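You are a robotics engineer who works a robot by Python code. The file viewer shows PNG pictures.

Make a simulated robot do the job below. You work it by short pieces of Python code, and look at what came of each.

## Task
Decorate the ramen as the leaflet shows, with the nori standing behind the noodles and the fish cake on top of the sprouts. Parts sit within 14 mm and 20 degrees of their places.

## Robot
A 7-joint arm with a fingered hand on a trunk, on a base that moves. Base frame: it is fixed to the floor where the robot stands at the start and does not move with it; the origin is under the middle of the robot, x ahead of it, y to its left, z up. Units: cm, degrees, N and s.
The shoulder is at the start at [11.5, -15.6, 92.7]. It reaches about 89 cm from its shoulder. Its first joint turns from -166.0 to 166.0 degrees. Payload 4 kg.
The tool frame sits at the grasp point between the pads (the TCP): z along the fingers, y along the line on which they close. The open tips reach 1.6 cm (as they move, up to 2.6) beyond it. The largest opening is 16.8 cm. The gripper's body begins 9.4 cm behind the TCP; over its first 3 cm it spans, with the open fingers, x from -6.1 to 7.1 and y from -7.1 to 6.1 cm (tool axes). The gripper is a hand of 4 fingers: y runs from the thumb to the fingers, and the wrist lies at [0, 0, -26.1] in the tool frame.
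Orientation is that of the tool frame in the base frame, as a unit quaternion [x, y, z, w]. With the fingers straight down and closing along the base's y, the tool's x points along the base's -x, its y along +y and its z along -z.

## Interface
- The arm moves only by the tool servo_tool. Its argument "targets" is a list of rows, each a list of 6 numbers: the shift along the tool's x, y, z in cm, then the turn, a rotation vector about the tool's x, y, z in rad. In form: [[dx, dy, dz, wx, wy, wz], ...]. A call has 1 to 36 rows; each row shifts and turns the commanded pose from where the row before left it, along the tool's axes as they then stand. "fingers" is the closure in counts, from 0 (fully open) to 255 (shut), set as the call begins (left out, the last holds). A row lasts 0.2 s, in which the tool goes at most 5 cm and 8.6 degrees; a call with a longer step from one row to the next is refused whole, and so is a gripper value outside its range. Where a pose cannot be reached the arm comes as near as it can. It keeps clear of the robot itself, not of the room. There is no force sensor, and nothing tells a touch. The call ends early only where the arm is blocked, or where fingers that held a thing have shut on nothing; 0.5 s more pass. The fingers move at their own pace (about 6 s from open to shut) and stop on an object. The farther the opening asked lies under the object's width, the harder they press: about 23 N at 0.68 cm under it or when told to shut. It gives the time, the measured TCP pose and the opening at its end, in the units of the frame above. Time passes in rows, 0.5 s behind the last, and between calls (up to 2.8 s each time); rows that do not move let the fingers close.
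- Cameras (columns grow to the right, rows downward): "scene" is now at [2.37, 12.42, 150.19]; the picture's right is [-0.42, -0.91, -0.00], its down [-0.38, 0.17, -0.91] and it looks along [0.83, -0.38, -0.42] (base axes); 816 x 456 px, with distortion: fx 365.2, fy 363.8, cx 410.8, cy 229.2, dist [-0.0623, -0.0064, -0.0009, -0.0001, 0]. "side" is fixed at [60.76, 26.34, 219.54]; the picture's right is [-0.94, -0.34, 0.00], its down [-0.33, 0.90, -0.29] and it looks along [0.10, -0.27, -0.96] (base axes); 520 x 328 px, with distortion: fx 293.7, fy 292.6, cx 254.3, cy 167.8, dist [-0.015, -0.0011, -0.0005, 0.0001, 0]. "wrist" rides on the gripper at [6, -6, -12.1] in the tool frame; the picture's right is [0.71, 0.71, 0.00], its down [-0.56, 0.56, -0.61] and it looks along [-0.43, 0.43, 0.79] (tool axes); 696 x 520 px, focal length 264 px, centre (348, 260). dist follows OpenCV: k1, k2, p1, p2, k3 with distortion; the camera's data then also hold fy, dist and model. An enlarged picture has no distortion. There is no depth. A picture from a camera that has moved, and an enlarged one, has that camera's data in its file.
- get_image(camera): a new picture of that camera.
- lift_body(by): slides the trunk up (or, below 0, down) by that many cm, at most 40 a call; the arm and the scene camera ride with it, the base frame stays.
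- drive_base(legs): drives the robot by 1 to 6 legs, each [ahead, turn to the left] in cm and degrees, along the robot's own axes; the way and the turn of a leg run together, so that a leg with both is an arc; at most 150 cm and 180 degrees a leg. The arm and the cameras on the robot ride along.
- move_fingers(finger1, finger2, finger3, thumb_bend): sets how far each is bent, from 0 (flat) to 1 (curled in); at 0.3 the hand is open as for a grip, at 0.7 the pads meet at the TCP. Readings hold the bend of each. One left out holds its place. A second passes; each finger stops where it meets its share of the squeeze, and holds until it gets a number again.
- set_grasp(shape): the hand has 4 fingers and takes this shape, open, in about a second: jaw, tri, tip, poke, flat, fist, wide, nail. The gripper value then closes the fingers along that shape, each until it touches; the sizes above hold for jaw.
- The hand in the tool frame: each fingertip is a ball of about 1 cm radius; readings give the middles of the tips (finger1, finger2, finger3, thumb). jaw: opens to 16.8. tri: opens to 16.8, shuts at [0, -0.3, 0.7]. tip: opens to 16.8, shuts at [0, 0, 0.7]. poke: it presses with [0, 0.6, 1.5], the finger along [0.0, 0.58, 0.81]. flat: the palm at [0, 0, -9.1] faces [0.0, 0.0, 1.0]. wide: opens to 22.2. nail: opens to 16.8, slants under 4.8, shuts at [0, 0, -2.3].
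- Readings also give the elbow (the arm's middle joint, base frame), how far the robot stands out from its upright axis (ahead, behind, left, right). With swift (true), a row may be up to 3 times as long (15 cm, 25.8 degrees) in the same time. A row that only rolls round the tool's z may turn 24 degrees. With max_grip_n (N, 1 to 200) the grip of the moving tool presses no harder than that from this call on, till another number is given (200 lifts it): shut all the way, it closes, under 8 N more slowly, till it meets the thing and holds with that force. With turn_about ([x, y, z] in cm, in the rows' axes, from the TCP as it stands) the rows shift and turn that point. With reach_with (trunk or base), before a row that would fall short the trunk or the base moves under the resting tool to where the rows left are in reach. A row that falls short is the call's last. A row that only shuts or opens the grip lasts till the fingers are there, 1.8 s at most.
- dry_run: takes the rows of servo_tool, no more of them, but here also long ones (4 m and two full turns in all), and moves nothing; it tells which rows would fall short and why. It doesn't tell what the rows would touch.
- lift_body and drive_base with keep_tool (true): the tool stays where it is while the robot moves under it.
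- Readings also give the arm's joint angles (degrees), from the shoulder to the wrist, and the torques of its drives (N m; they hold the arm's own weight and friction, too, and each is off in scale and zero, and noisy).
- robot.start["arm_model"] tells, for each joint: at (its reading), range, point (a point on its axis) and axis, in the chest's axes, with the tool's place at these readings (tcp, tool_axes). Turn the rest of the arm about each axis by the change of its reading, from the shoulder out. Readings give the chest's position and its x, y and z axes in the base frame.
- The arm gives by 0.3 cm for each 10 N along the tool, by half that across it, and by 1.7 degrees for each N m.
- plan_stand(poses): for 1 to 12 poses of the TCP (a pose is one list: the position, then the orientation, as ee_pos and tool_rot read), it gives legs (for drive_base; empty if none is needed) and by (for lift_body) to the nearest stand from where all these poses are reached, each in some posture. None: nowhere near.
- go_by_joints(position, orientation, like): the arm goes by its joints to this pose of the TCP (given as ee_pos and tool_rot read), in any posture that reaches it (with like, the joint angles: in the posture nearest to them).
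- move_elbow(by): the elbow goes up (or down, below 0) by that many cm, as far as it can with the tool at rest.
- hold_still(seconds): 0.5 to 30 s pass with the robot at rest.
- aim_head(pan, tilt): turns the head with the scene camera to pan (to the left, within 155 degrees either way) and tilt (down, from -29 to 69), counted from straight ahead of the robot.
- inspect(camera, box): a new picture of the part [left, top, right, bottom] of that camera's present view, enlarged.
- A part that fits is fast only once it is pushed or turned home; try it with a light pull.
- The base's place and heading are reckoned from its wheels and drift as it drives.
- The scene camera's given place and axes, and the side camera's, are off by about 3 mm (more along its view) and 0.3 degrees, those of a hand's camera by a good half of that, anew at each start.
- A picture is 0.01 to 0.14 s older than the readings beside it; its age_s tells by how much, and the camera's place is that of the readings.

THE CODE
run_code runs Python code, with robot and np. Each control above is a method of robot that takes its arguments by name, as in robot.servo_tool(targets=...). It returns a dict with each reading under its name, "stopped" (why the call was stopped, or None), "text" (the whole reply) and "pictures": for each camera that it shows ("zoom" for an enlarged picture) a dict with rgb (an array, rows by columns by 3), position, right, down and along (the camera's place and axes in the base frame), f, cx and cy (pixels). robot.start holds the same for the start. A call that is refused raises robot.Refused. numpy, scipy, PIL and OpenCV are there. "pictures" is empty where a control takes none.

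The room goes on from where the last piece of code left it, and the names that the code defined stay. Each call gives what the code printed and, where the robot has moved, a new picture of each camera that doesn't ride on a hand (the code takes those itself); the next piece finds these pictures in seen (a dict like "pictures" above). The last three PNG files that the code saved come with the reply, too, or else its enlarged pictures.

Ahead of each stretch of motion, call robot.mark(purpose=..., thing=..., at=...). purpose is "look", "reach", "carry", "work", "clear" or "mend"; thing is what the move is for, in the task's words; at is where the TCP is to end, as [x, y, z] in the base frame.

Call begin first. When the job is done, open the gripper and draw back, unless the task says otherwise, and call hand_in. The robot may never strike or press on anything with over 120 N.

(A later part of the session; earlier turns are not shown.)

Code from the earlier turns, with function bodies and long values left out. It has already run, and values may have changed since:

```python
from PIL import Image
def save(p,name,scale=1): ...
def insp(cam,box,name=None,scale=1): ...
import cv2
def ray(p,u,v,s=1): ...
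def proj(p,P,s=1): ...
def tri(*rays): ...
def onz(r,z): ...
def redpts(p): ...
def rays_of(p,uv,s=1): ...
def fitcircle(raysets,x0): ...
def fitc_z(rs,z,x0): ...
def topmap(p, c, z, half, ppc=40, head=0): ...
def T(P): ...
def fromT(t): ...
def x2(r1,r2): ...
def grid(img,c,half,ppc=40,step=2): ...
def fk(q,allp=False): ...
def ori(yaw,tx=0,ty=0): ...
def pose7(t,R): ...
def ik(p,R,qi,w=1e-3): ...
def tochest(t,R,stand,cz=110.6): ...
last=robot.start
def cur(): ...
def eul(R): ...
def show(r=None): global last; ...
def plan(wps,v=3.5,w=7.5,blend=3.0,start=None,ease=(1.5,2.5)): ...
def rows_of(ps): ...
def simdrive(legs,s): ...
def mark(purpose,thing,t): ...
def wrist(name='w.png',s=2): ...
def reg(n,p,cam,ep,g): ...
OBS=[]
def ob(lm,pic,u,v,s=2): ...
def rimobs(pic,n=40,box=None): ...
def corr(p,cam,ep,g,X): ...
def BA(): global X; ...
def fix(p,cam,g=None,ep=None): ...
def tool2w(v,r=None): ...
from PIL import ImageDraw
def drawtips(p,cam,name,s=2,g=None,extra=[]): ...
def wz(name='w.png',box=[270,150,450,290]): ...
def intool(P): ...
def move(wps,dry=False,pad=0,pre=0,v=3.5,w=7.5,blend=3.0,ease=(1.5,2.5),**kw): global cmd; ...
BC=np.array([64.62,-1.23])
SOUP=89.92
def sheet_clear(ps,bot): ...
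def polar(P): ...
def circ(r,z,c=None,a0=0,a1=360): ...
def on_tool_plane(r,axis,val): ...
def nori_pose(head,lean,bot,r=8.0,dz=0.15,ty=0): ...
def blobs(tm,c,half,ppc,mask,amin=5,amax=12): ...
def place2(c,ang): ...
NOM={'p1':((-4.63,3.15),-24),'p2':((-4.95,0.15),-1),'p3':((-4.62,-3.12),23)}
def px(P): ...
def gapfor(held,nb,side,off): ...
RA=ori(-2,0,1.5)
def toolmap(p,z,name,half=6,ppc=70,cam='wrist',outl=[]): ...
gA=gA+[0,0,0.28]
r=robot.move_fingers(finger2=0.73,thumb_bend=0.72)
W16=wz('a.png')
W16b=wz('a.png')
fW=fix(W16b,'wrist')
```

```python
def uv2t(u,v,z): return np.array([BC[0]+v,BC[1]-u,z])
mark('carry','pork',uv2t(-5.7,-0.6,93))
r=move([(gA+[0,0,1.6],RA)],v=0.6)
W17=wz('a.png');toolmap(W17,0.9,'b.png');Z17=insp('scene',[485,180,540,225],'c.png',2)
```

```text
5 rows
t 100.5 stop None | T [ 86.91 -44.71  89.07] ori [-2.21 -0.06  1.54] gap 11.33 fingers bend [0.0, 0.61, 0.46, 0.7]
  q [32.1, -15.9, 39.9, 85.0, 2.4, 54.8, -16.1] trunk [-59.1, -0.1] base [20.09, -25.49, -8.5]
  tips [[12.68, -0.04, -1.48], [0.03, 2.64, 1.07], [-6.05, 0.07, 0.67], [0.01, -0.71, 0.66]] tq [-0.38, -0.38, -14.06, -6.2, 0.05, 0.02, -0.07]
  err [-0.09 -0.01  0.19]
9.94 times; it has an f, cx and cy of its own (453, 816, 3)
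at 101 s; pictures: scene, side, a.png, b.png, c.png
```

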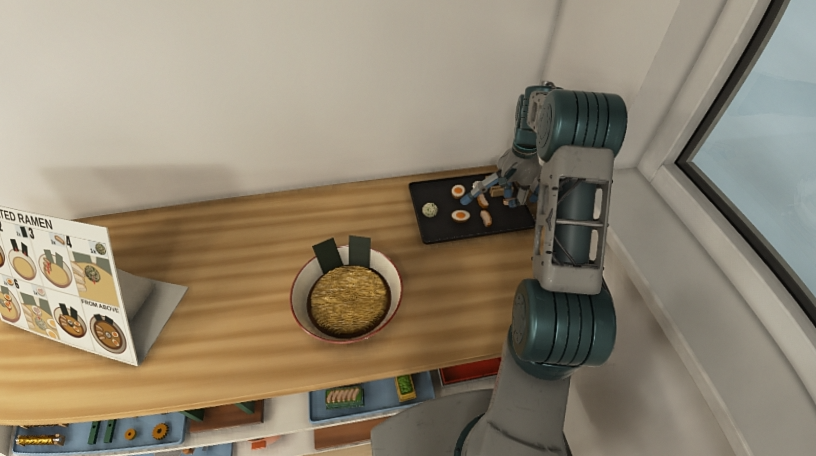

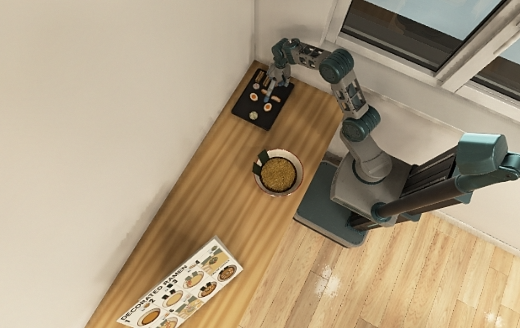

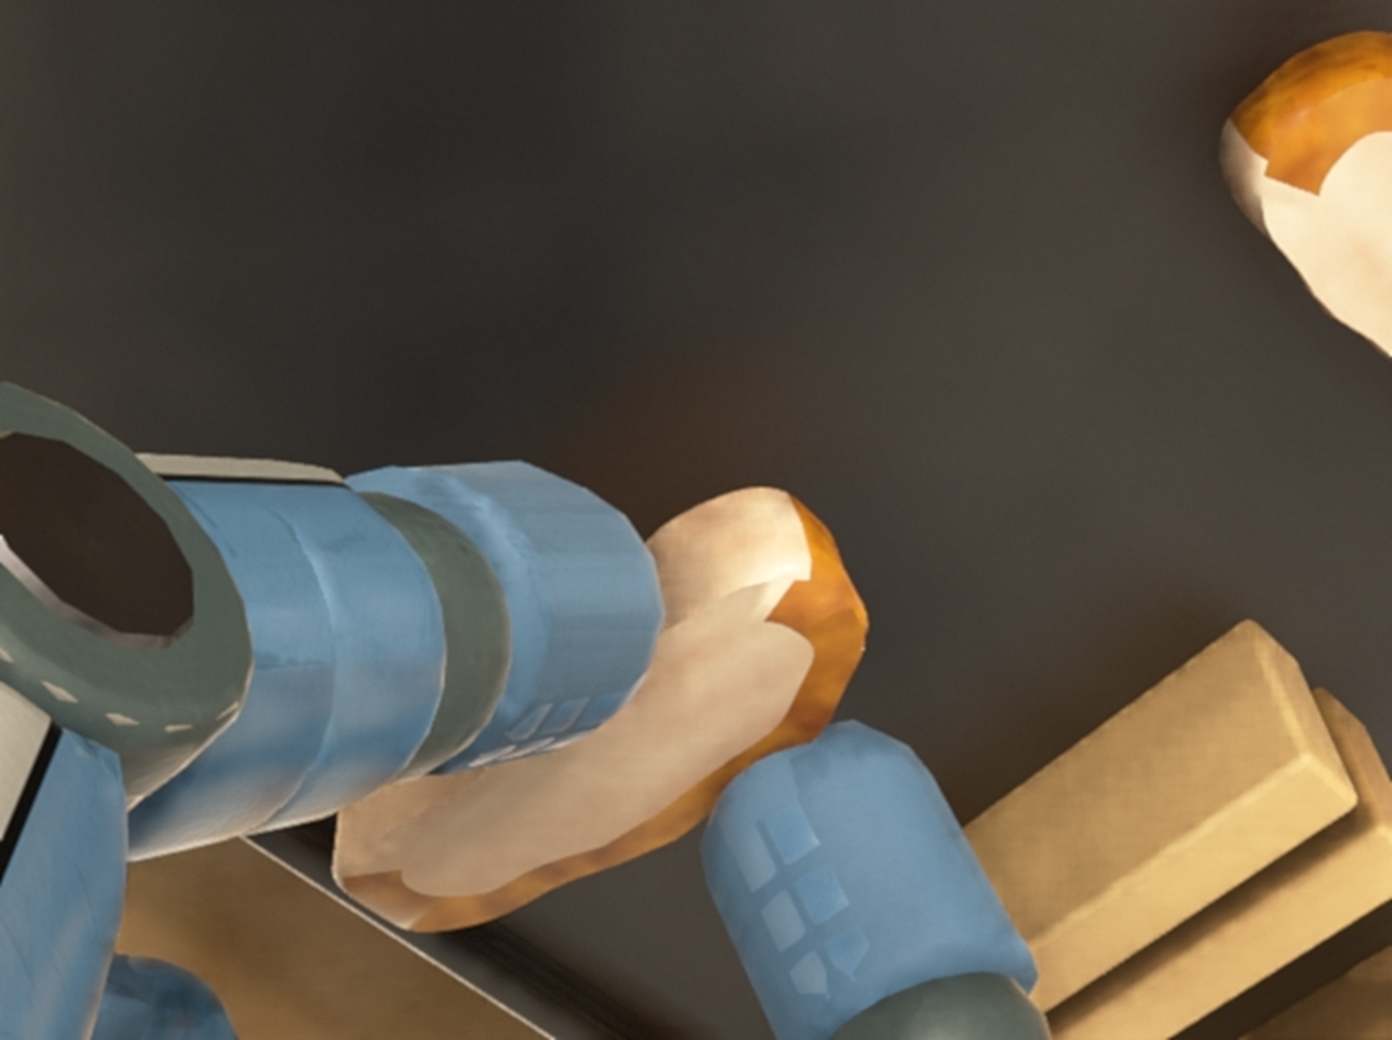

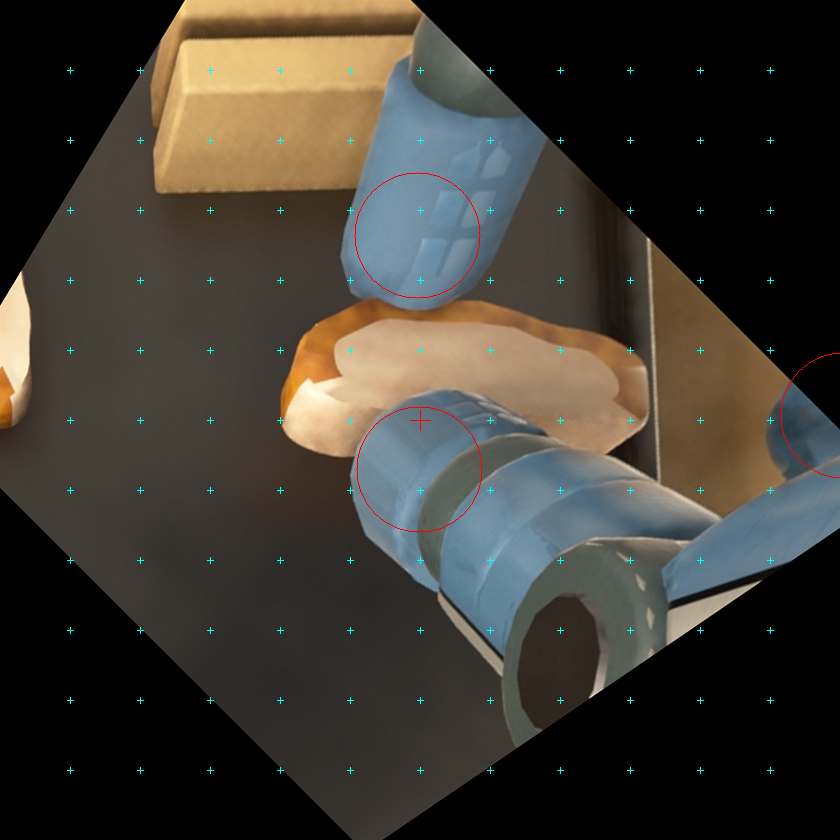

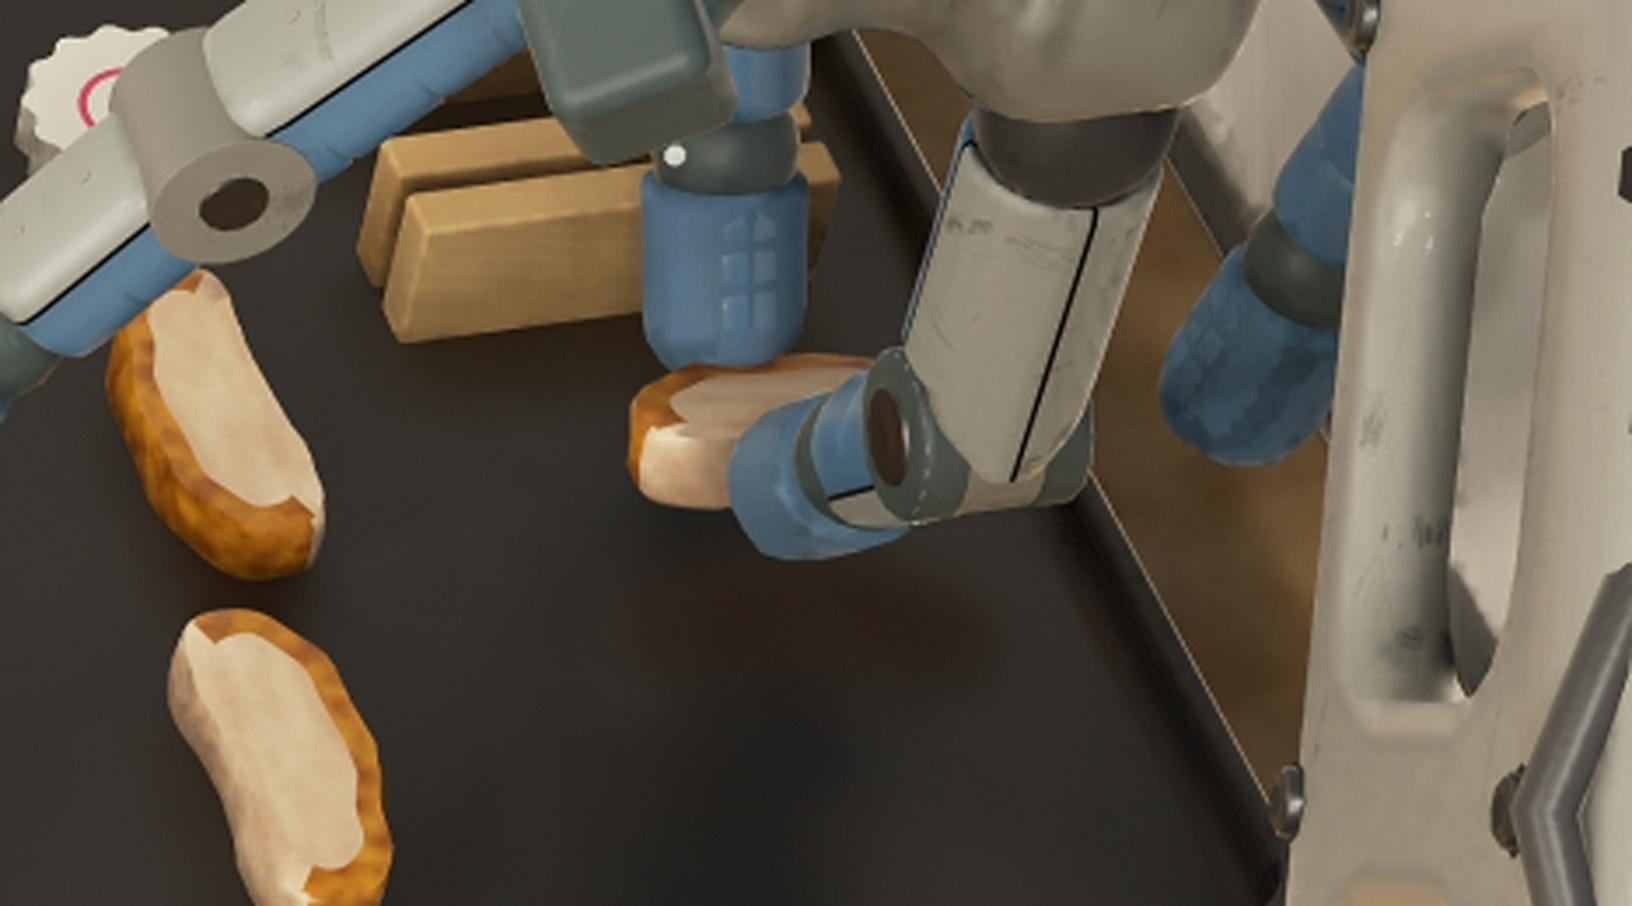

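```python
Rp=ori(0,-8,2.0);inh=np.array([-0.7,0.92,1.5])
pp=uv2t(-4.95,0.12,91.85)-Rp@inh;print(pp)
wp=[((86.5,-43,94),RA,2.5),((76,-28,99.5),ori(-1,-3,2)),((pp[0],pp[1]-0.5,99.5),Rp),(pp+[0,0,1.2],Rp,1.8)]
ps=move(wp,blend=[2.5,6,4],dry=True)
mark('carry','pork',pp)
r=move(wp,blend=[2.5,6,4])
W18=wz('a.png');toolmap(W18,0.9,'b.png');Z18=insp('scene',[285,255,385,340],'c.png',2)
```

```text
[63.62  4.47 93.18]
22 rows
every row is in reach
fingertips at the last pose, as now bent (base frame): [[65.4, 7.6, 95.4], [66.3, -5.4, 93.8], [62.8, -11.0, 93.9], [63.0, -4.9, 93.7]]
22 rows
t 105.3 stop None | T [63.57  4.47 94.44] ori [-0.04 -7.73  2.27] gap 11.33 fingers bend [0.0, 0.61, 0.46, 0.7]
  q [-14.1, -48.0, 1.3, 131.2, 11.2, 45.3, 54.1] trunk [-59.1, -0.1] base [20.09, -25.49, -8.5]
  tips [[12.68, -0.04, -1.48], [0.03, 2.64, 1.07], [-6.05, 0.07, 0.67], [0.01, -0.71, 0.66]] tq [0.25, -0.06, -6.68, -5.82, 0.17, -0.26, -0.11]
  err [-0.06  0.    0.06]
5.20 times; it has an f, cx and cy of its own (453, 816, 3)
at 105 s; pictures: scene, side, a.png, b.png, c.png
```

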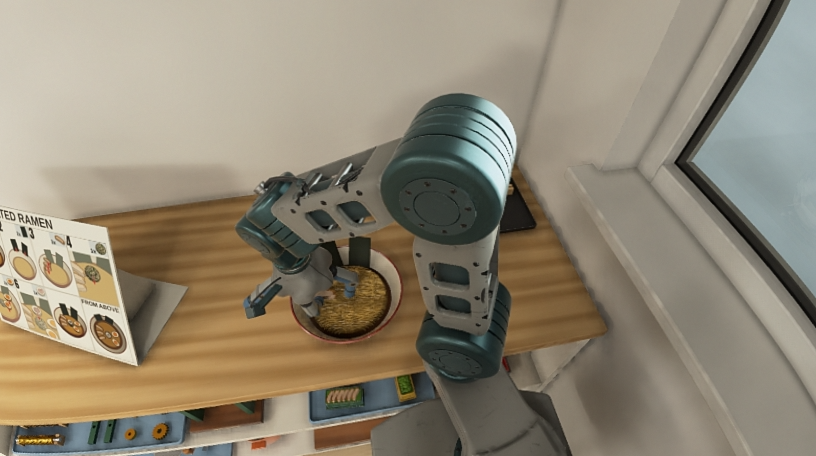

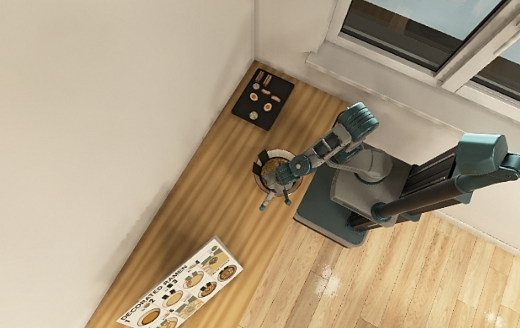

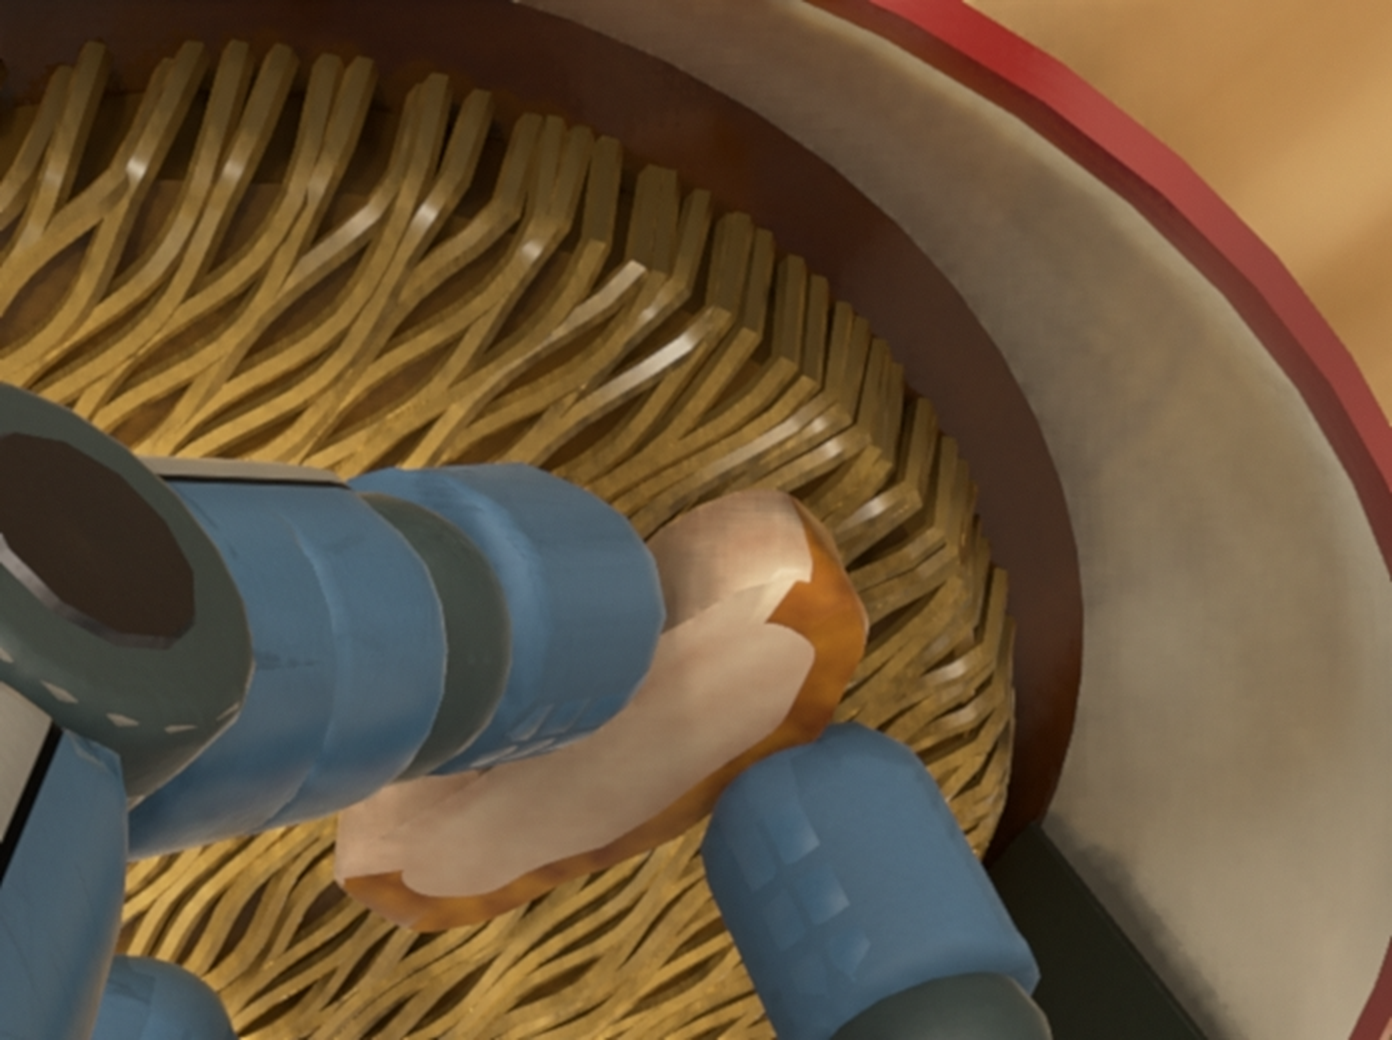

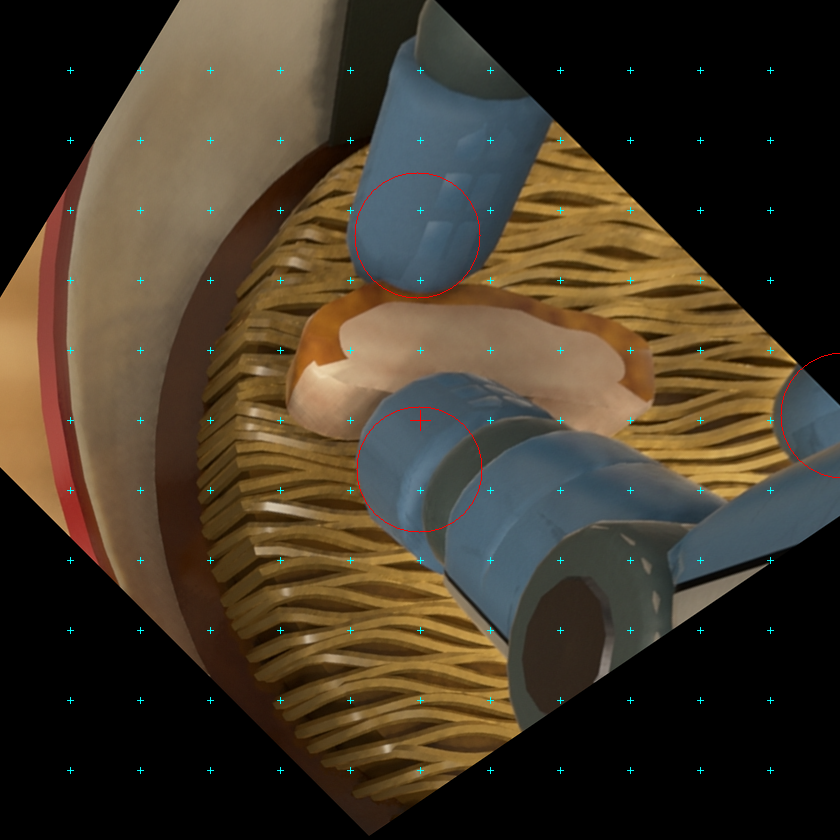

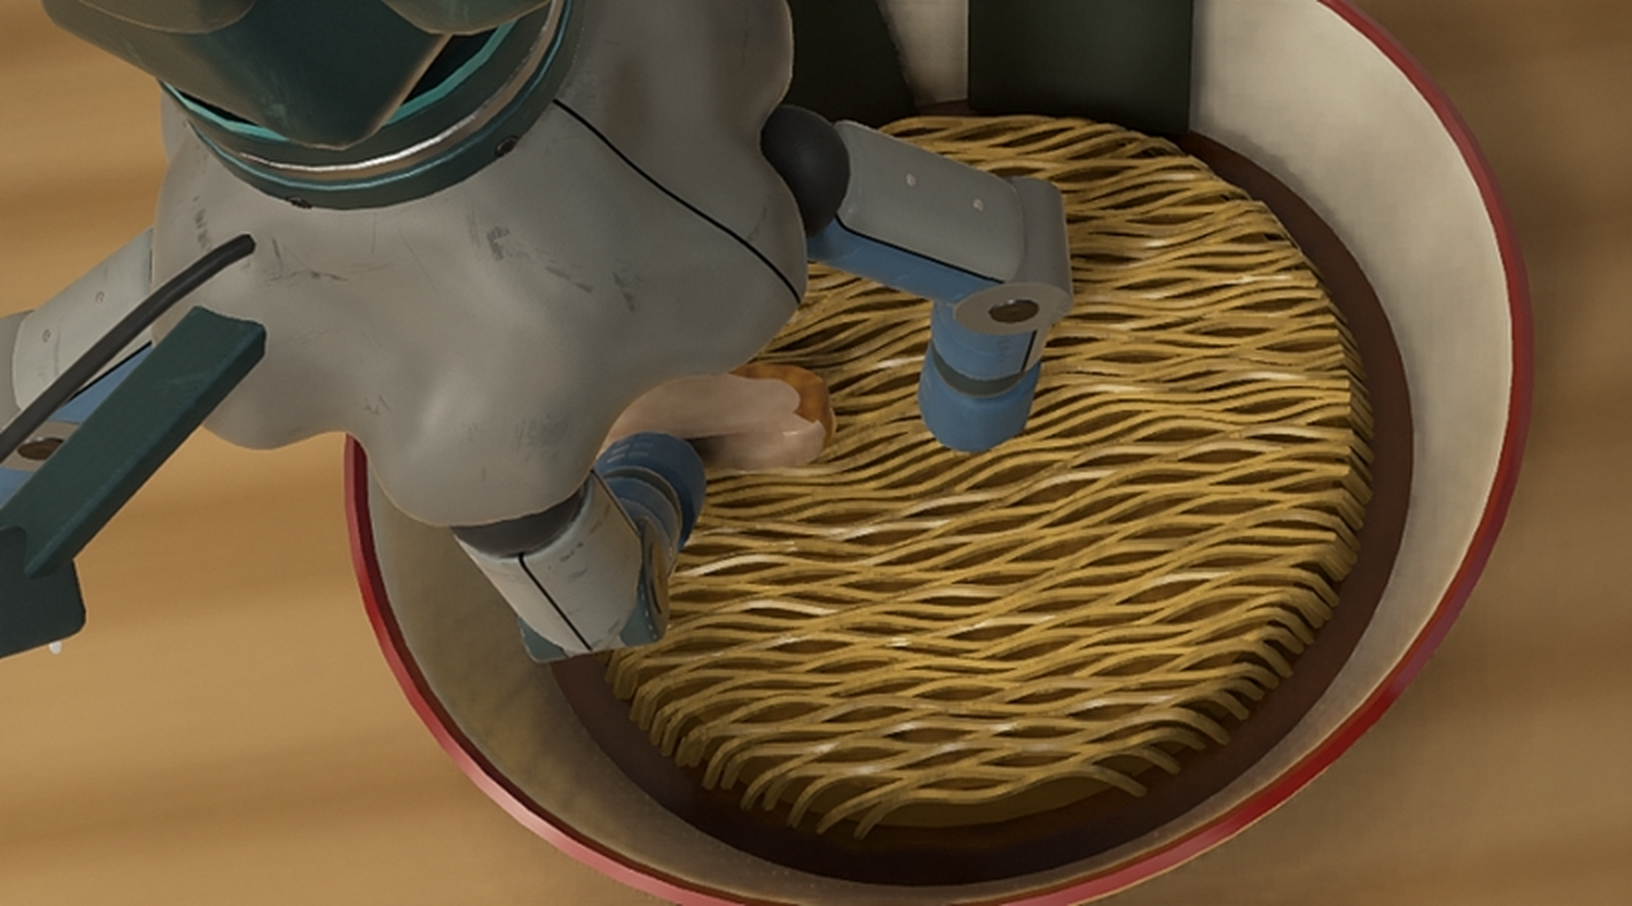

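```python
fW=fix(W18,'wrist');fZ=fix(Z18,'scene','s1')
print([polar(onz(ray(fW,*q,2),SOUP)) for q in[(530,2),(720,92),(900,225),(1020,390),(1083,600),(1062,770)]])
P,e=tri(ray(fW,402,871,2),ray(fZ,795,414,2));print('notch',intool(P),T(P),e)
print('cam in tool',intool(W18['position']),intool(W18['position']+W18['along'])-intool(W18['position']))
```

```text
[array([  8.66, 113.82,  89.92]), array([  8.66, 102.47,  89.92]), array([ 8.72, 89.04, 89.92]), array([ 8.74, 74.85, 89.92]), array([ 8.81, 56.83, 89.92]), array([ 8.83, 41.  , 89.92])]
notch [-2.82  0.45  0.92] [64.12  1.62 93.7 ] [0.1 0.1]
cam in tool [  5.97  -5.75 -12.1 ] [-0.43  0.44  0.79]
at 105 s; pictures: none, as the robot has not moved
```

```python
pp2=pp+[0.1,0,0]
r=move([(pp2,Rp)],v=0.6)
mark('clear','pork',pp2+[0,0,6])
r=robot.move_fingers(finger2=0.59,thumb_bend=0.66);show(r)
W19=wz('a.png')
```

```text
4 rows
t 106.2 stop None | T [63.64  4.54 93.23] ori [-0.06 -7.79  2.02] gap 11.33 fingers bend [0.0, 0.61, 0.46, 0.7]
  q [-14.1, -47.7, 3.3, 131.8, 10.7, 42.7, 54.5] trunk [-59.1, -0.1] base [20.09, -25.49, -8.5]
  tips [[12.68, -0.04, -1.48], [0.03, 2.64, 1.07], [-6.05, 0.07, 0.67], [0.01, -0.71, 0.66]] tq [-0.19, -0.2, -7.23, -5.1, 0.19, -0.24, -0.05]
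  err [-0.09  0.06  0.05]
t 107.5 stop None | T [63.71  4.35 93.14] ori [-0.06 -7.79  2.02] gap 11.47 fingers bend [0.0, 0.59, 0.46, 0.66]
  q [-14.0, -47.7, 3.1, 132.0, 10.6, 42.6, 54.5] trunk [-59.1, -0.1] base [20.09, -25.49, -8.5]
  tips [[12.68, -0.04, -1.48], [0.02, 3.28, 0.88], [-6.05, 0.07, 0.67], [0.07, -1.72, 0.76]] tq [-0.2, -0.36, -6.89, -5.36, 0.24, -0.17, -0.07]
at 107 s; pictures: scene, side, a.png
```

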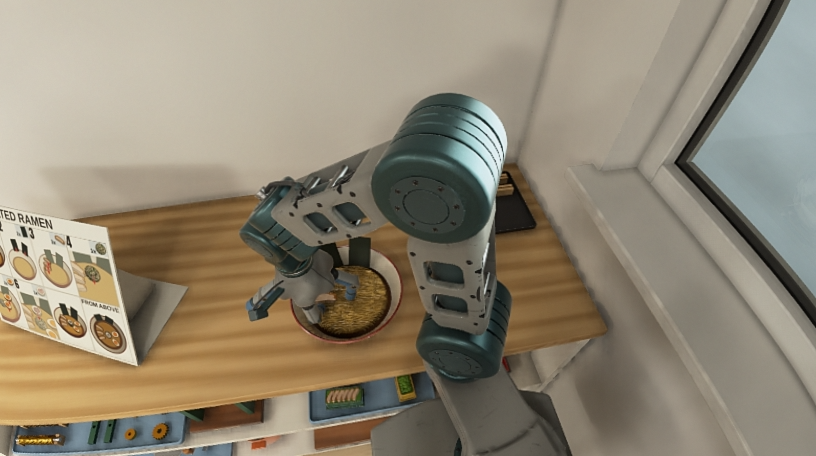

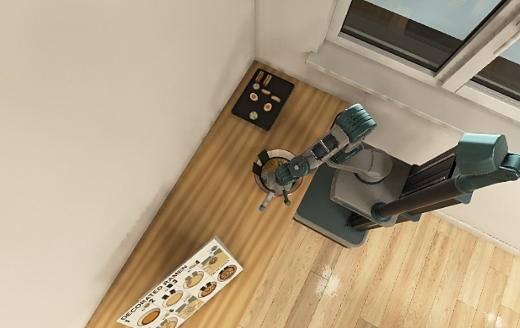

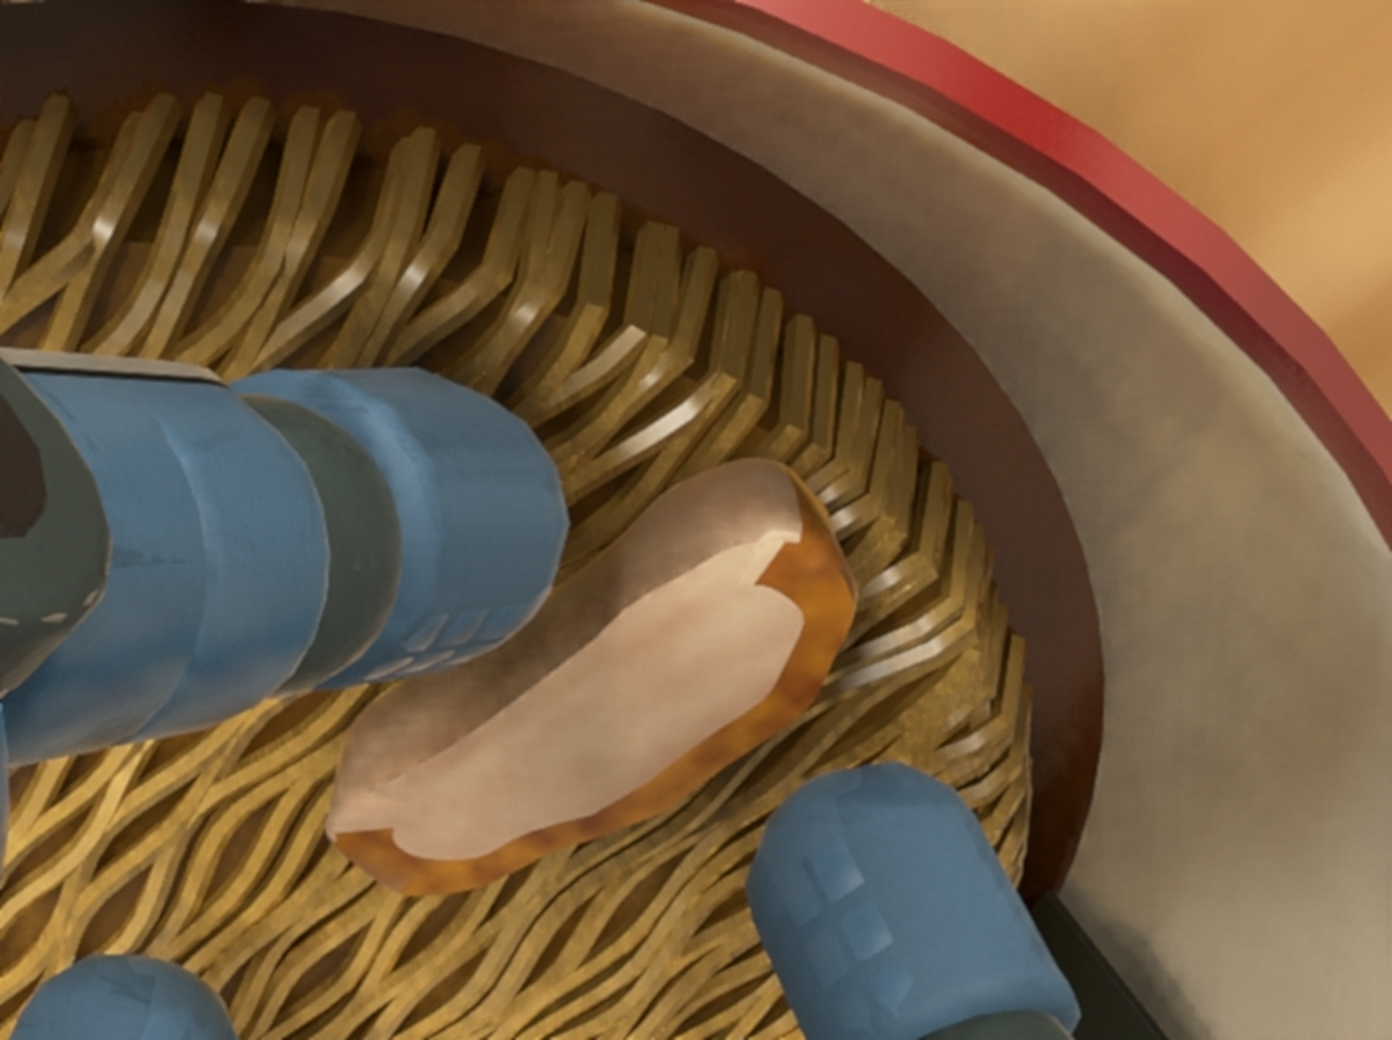

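```python
r=move([(pp2+[-0.3,0,6.3],Rp)],v=2.0,ease=(1.5,1.0))
gC=np.array([85.28,-37.68,87.25]);RC=ori(-90)
mark('reach','pork',gC)
wp=[((72,-17,100),ori(-45,-2)),(gC+[-1,0.5,9],RC),(gC+[0,0,2.8],RC,2.0)]
ps=move(wp,blend=[6,4],dry=True)
r=move(wp,blend=[6,4],fingers=213)
W20=wz('a.png');Zb20=insp('scene',[280,225,415,350],'b.png',2)
```

```text
5 rows
t 108.9 stop None | T [63.38  4.58 99.61] ori [-0.07 -7.71  1.95] gap 11.48 fingers bend [0.0, 0.59, 0.46, 0.66]
  q [-14.8, -48.1, -5.2, 126.5, 14.1, 56.1, 51.0] trunk [-59.1, -0.1] base [20.09, -25.49, -8.5]
  tips [[12.68, -0.04, -1.48], [0.0, 3.37, 0.72], [-6.05, 0.07, 0.67], [-0.02, -1.78, 0.62]] tq [-0.57, -0.37, -5.69, -6.26, 0.3, -0.15, -0.12]
  err [-0.04  0.11  0.13]
18 rows
every row is in reach
fingertips at the last pose, as now bent (base frame): [[91.3, -51.8, 91.6], [78.2, -53.1, 89.4], [72.8, -49.0, 89.4], [79.0, -48.1, 89.4]]
18 rows
t 113.0 stop None | T [ 85.28 -37.77  90.2 ] ori [-90.1   -0.13   0.22] gap 2.89 tip bend [0.04, 0.63, 0.04, 0.63]
  q [20.9, -7.8, 31.0, 97.6, 0.4, 51.5, 76.7] trunk [-59.1, -0.1] base [20.09, -25.49, -8.5]
  tips [[12.38, 0.01, -1.34], [-0.07, 2.38, 0.66], [-12.4, 0.01, -1.3], [0.01, -2.4, 0.63]] tq [-0.39, -0.58, -12.78, -5.49, -0.01, -0.17, -0.07]
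  err [-0.   -0.09  0.15]
3.55 times; it has an f, cx and cy of its own (453, 816, 3)
at 113 s; pictures: scene, side, a.png, b.png
```

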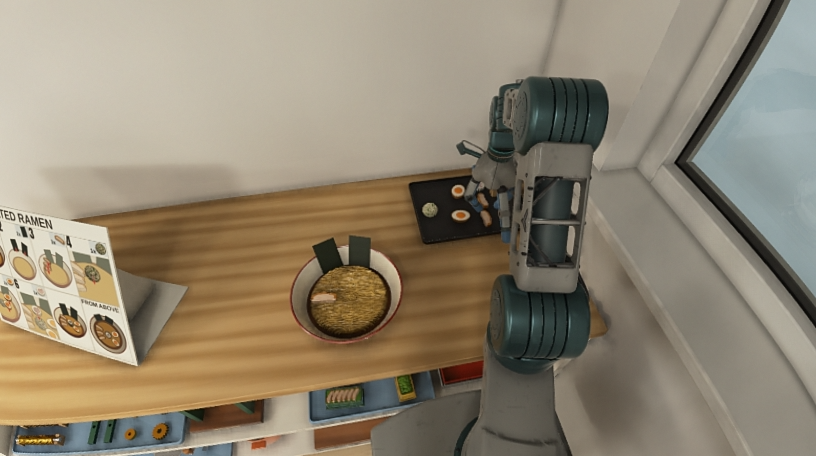

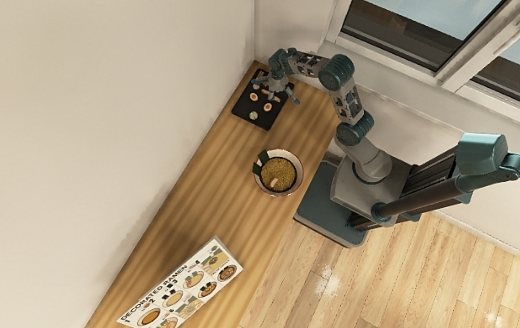

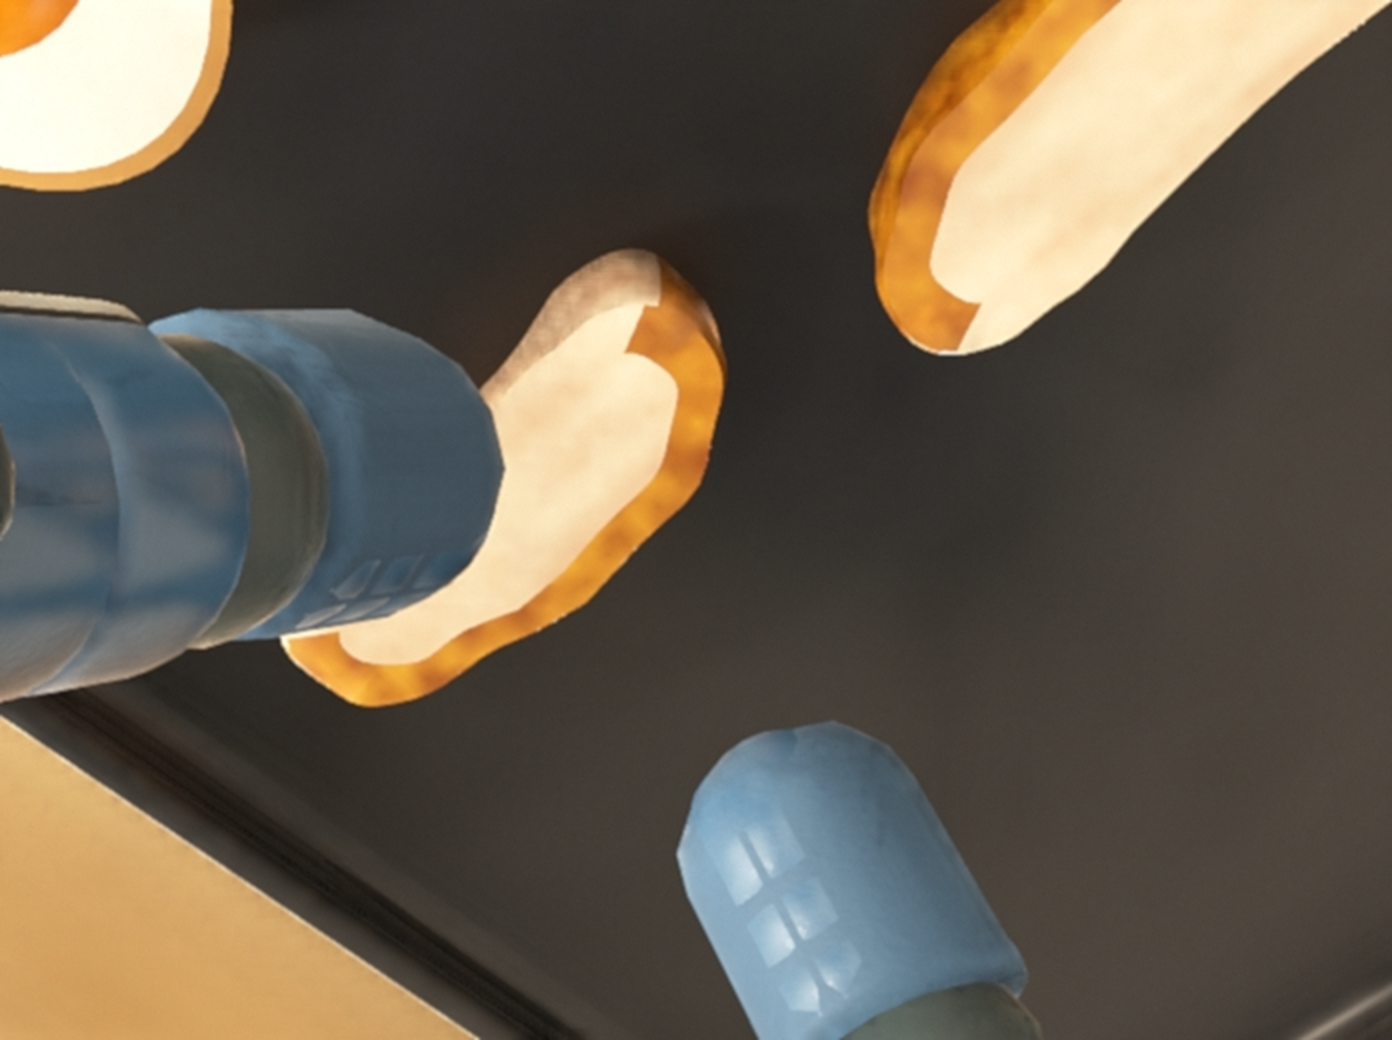

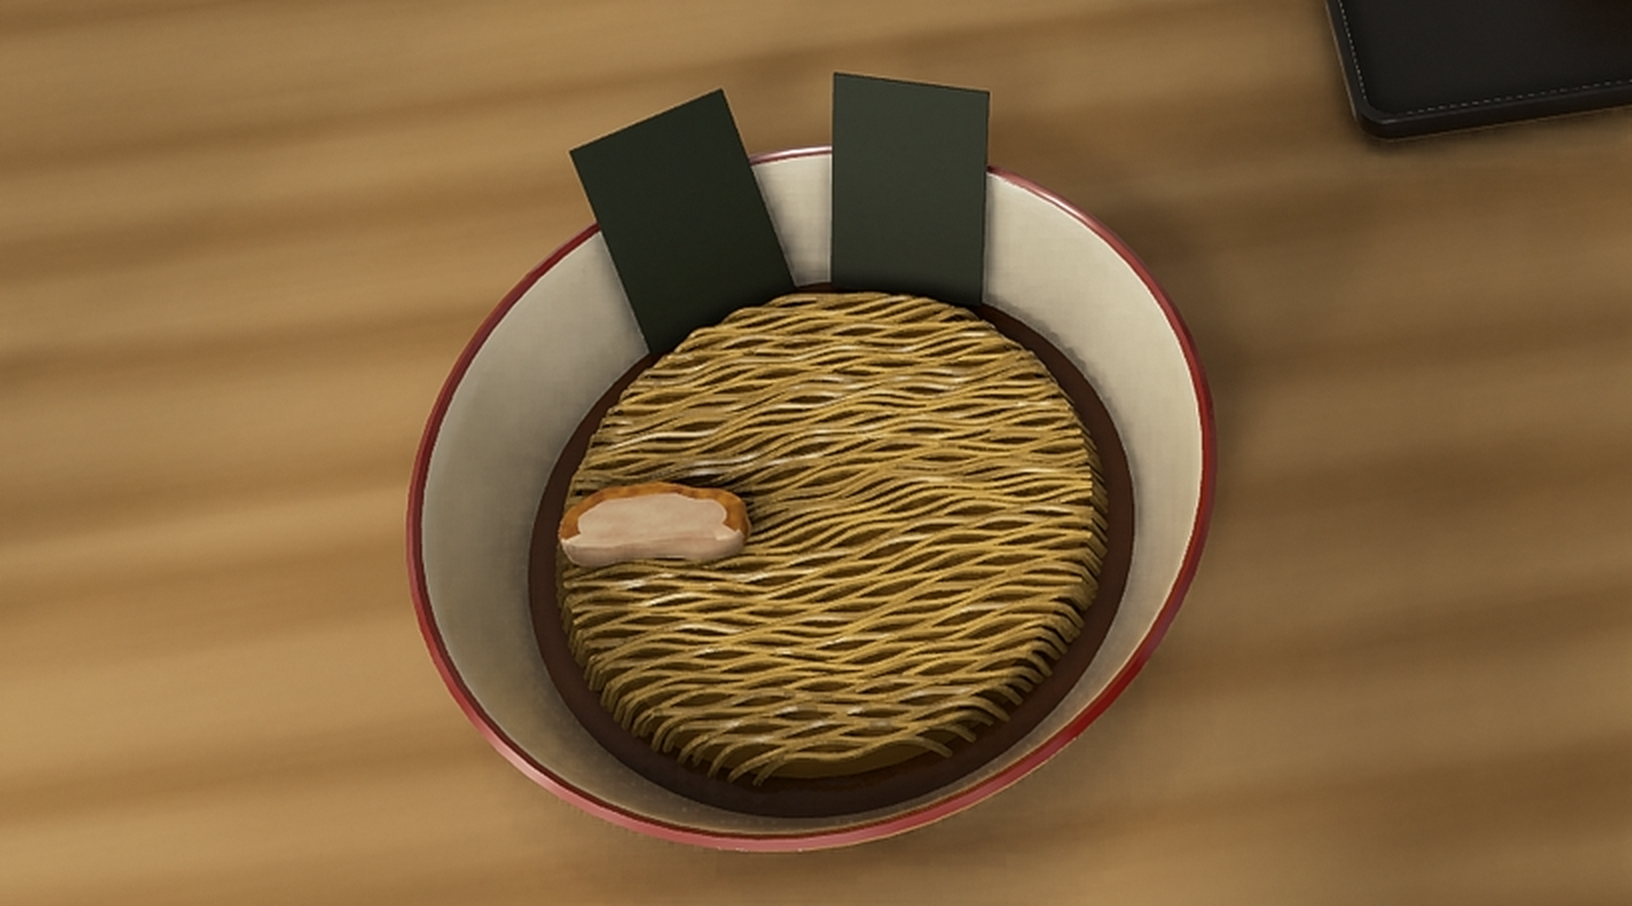

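```python
CAMT=dict(position=np.array([6,-6,-12.1]),right=np.array([1,1,0])/2**.5,down=np.array([-0.561,0.561,-0.609]),along=np.array([-0.4306,0.4306,0.7934]))
def camtool(p):
    q=dict(p);q.update(CAMT);return fix(q,'wrist')
def toolmap(p,z,name,half=6,ppc=70,outl=[]):
    q=camtool(p);n=int(2*half*ppc);u,v=np.meshgrid(np.arange(n),np.arange(n))
    Pt=np.stack([half-u/ppc,half-v/ppc,np.full(u.shape,z,float)],2).reshape(-1,3)
    uv=proj(q,Pt).reshape(n,n,2).astype(np.float32);im=cv2.remap(np.ascontiguousarray(p['rgb']),uv[...,0],uv[...,1],cv2.INTER_CUBIC);raw=im.copy()
    for i in range(-half+1,half):
        for j in range(-half+1,half): cv2.drawMarker(im,(int((half-i)*ppc),int((half-j)*ppc)),(0,255,255) if (i or j) else (255,0,0),cv2.MARKER_CROSS,7 if(i or j) else 20)
    for t in last['fingertips']: cv2.circle(im,(int((half-t[0])*ppc),int((half-t[1])*ppc)),int(0.85*ppc),(255,0,0),1)
    for o in outl: cv2.polylines(im,[np.stack([(half+o[:,0])*ppc,(half-o[:,1])*ppc],1).astype(np.int32)],True,(0,255,0),1)
    if name: Image.fromarray(im).save(name)
    return raw
toolmap(W20,90.2-86.45,'a.png',outl=[place2((0.9,-0.12),0)])
th=np.linspace(0,2*np.pi,60)
def ell(c,a,b,ang):
    r_=np.radians(ang);return np.array(c)+np.stack([a*np.cos(th),b*np.sin(th)],1)@np.array([[np.cos(r_),np.sin(r_)],[-np.sin(r_),np.cos(r_)]])
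LAY=[place2(*v) for v in NOM.values()]+[ell((4.93,1.61),2.42,1.85,20),ell((3.94,-3.59),2.42,1.85,-44),ell((0.2,0),2.08,2.08,0)]
def bowlmap(p,cam,z,ppc=40,half=12,extra=[]):
    im=topmap(fix(p,cam,'s1' if cam=='scene' else None),fromT([BC[0],BC[1],0]),z,half,ppc,-8.5)
    for o,c in [(o,(0,255,0)) for o in LAY]+[(o,(0,0,255)) for o in extra]: cv2.polylines(im,[np.stack([(half+o[:,0])*ppc,(half-o[:,1])*ppc],1).astype(np.int32)],True,c,1)
    return im
def checkbowl(z,name='c.png',extra=[]):
    a=robot.inspect(camera='scene',box=[280,225,415,350])['pictures']['zoom'];b=robot.inspect(camera='side',box=[240,143,320,203])['pictures']['zoom']
    Image.fromarray(np.hstack([bowlmap(a,'scene',z,extra=extra),bowlmap(b,'side',z,extra=extra)])).save(name);return a,b
_=checkbowl(92.1)
```

```text
at 113 s; pictures: a.png, c.png
```

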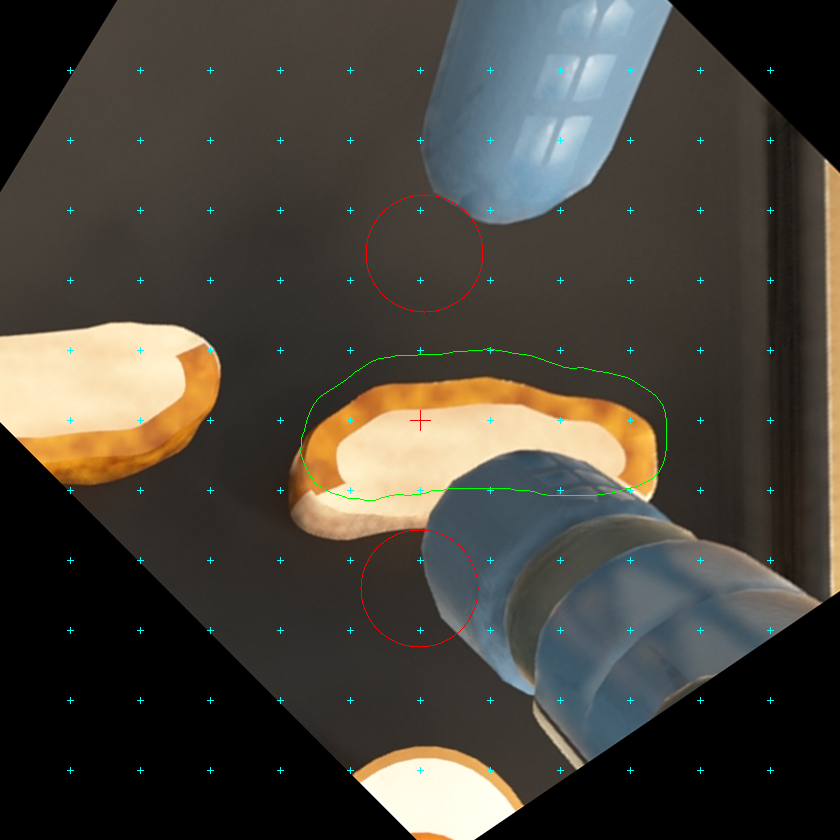

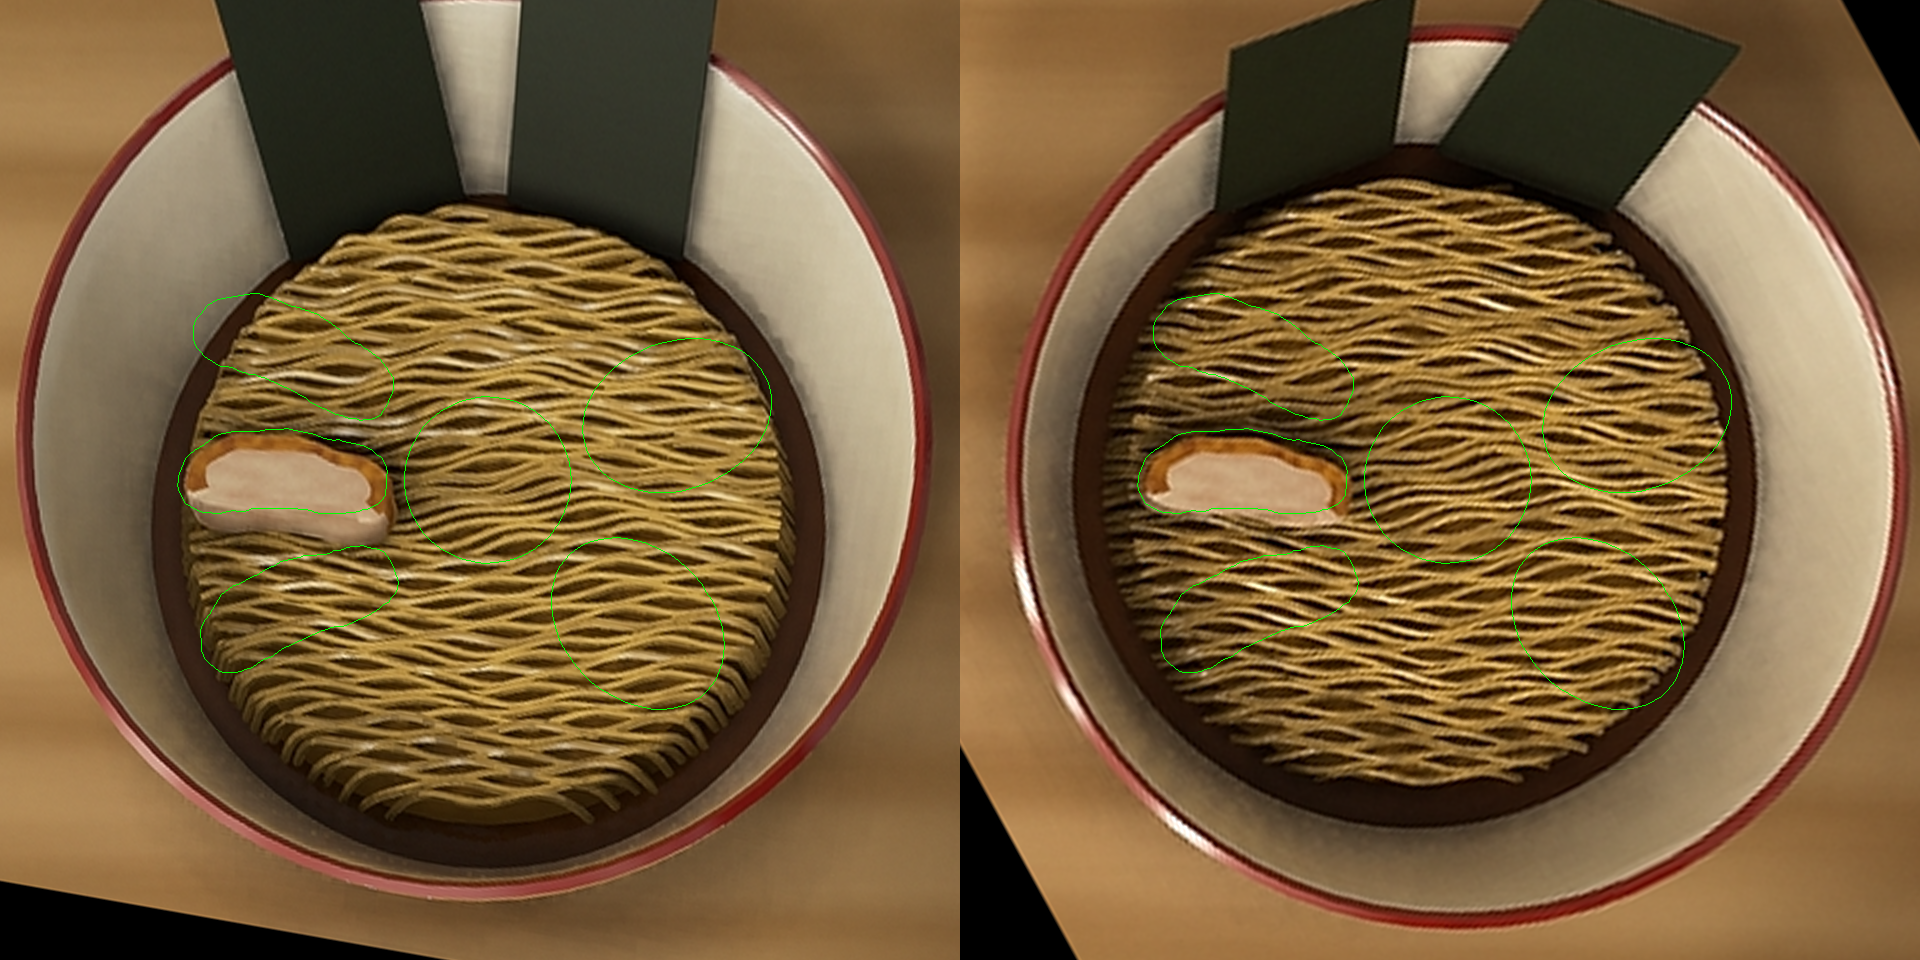

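```python
def tipsover(p,name):
    q=camtool(p);im=Image.fromarray(p['rgb']).resize((1392,1040),Image.LANCZOS);d=ImageDraw.Draw(im)
    for t in last['fingertips']:
        P=np.array(t);o=q['position'];n=(P-o)/np.linalg.norm(P-o);a=np.cross(n,[0,0.1,1]);a/=np.linalg.norm(a);b=np.cross(n,a)
        uv=proj(q,P+np.outer(np.cos(th),a)+np.outer(np.sin(th),b),2);d.line([tuple(x) for x in uv],fill=(255,0,0))
    im.save(name)
tipsover(W20,'a.png')
W20b=robot.inspect(camera='wrist',box=[270,150,450,290])['pictures']['zoom']
for p in(W20,W20b): print(intool(p['position']),np.round(intool(p['position']+p['along'])-intool(p['position']),4).tolist())
Z20=insp('scene',[455,170,525,240]);drawtips(Z20,'scene','b.png',g='s1')
```

```text
[  6.26  -6.02 -12.18] [-0.4328, 0.4353, 0.7895]
[  6.26  -6.02 -12.18] [-0.4328, 0.4353, 0.7895]
6.39 times; it has an f, cx and cy of its own (453, 816, 3)
at 113 s; pictures: a.png, b.png
```

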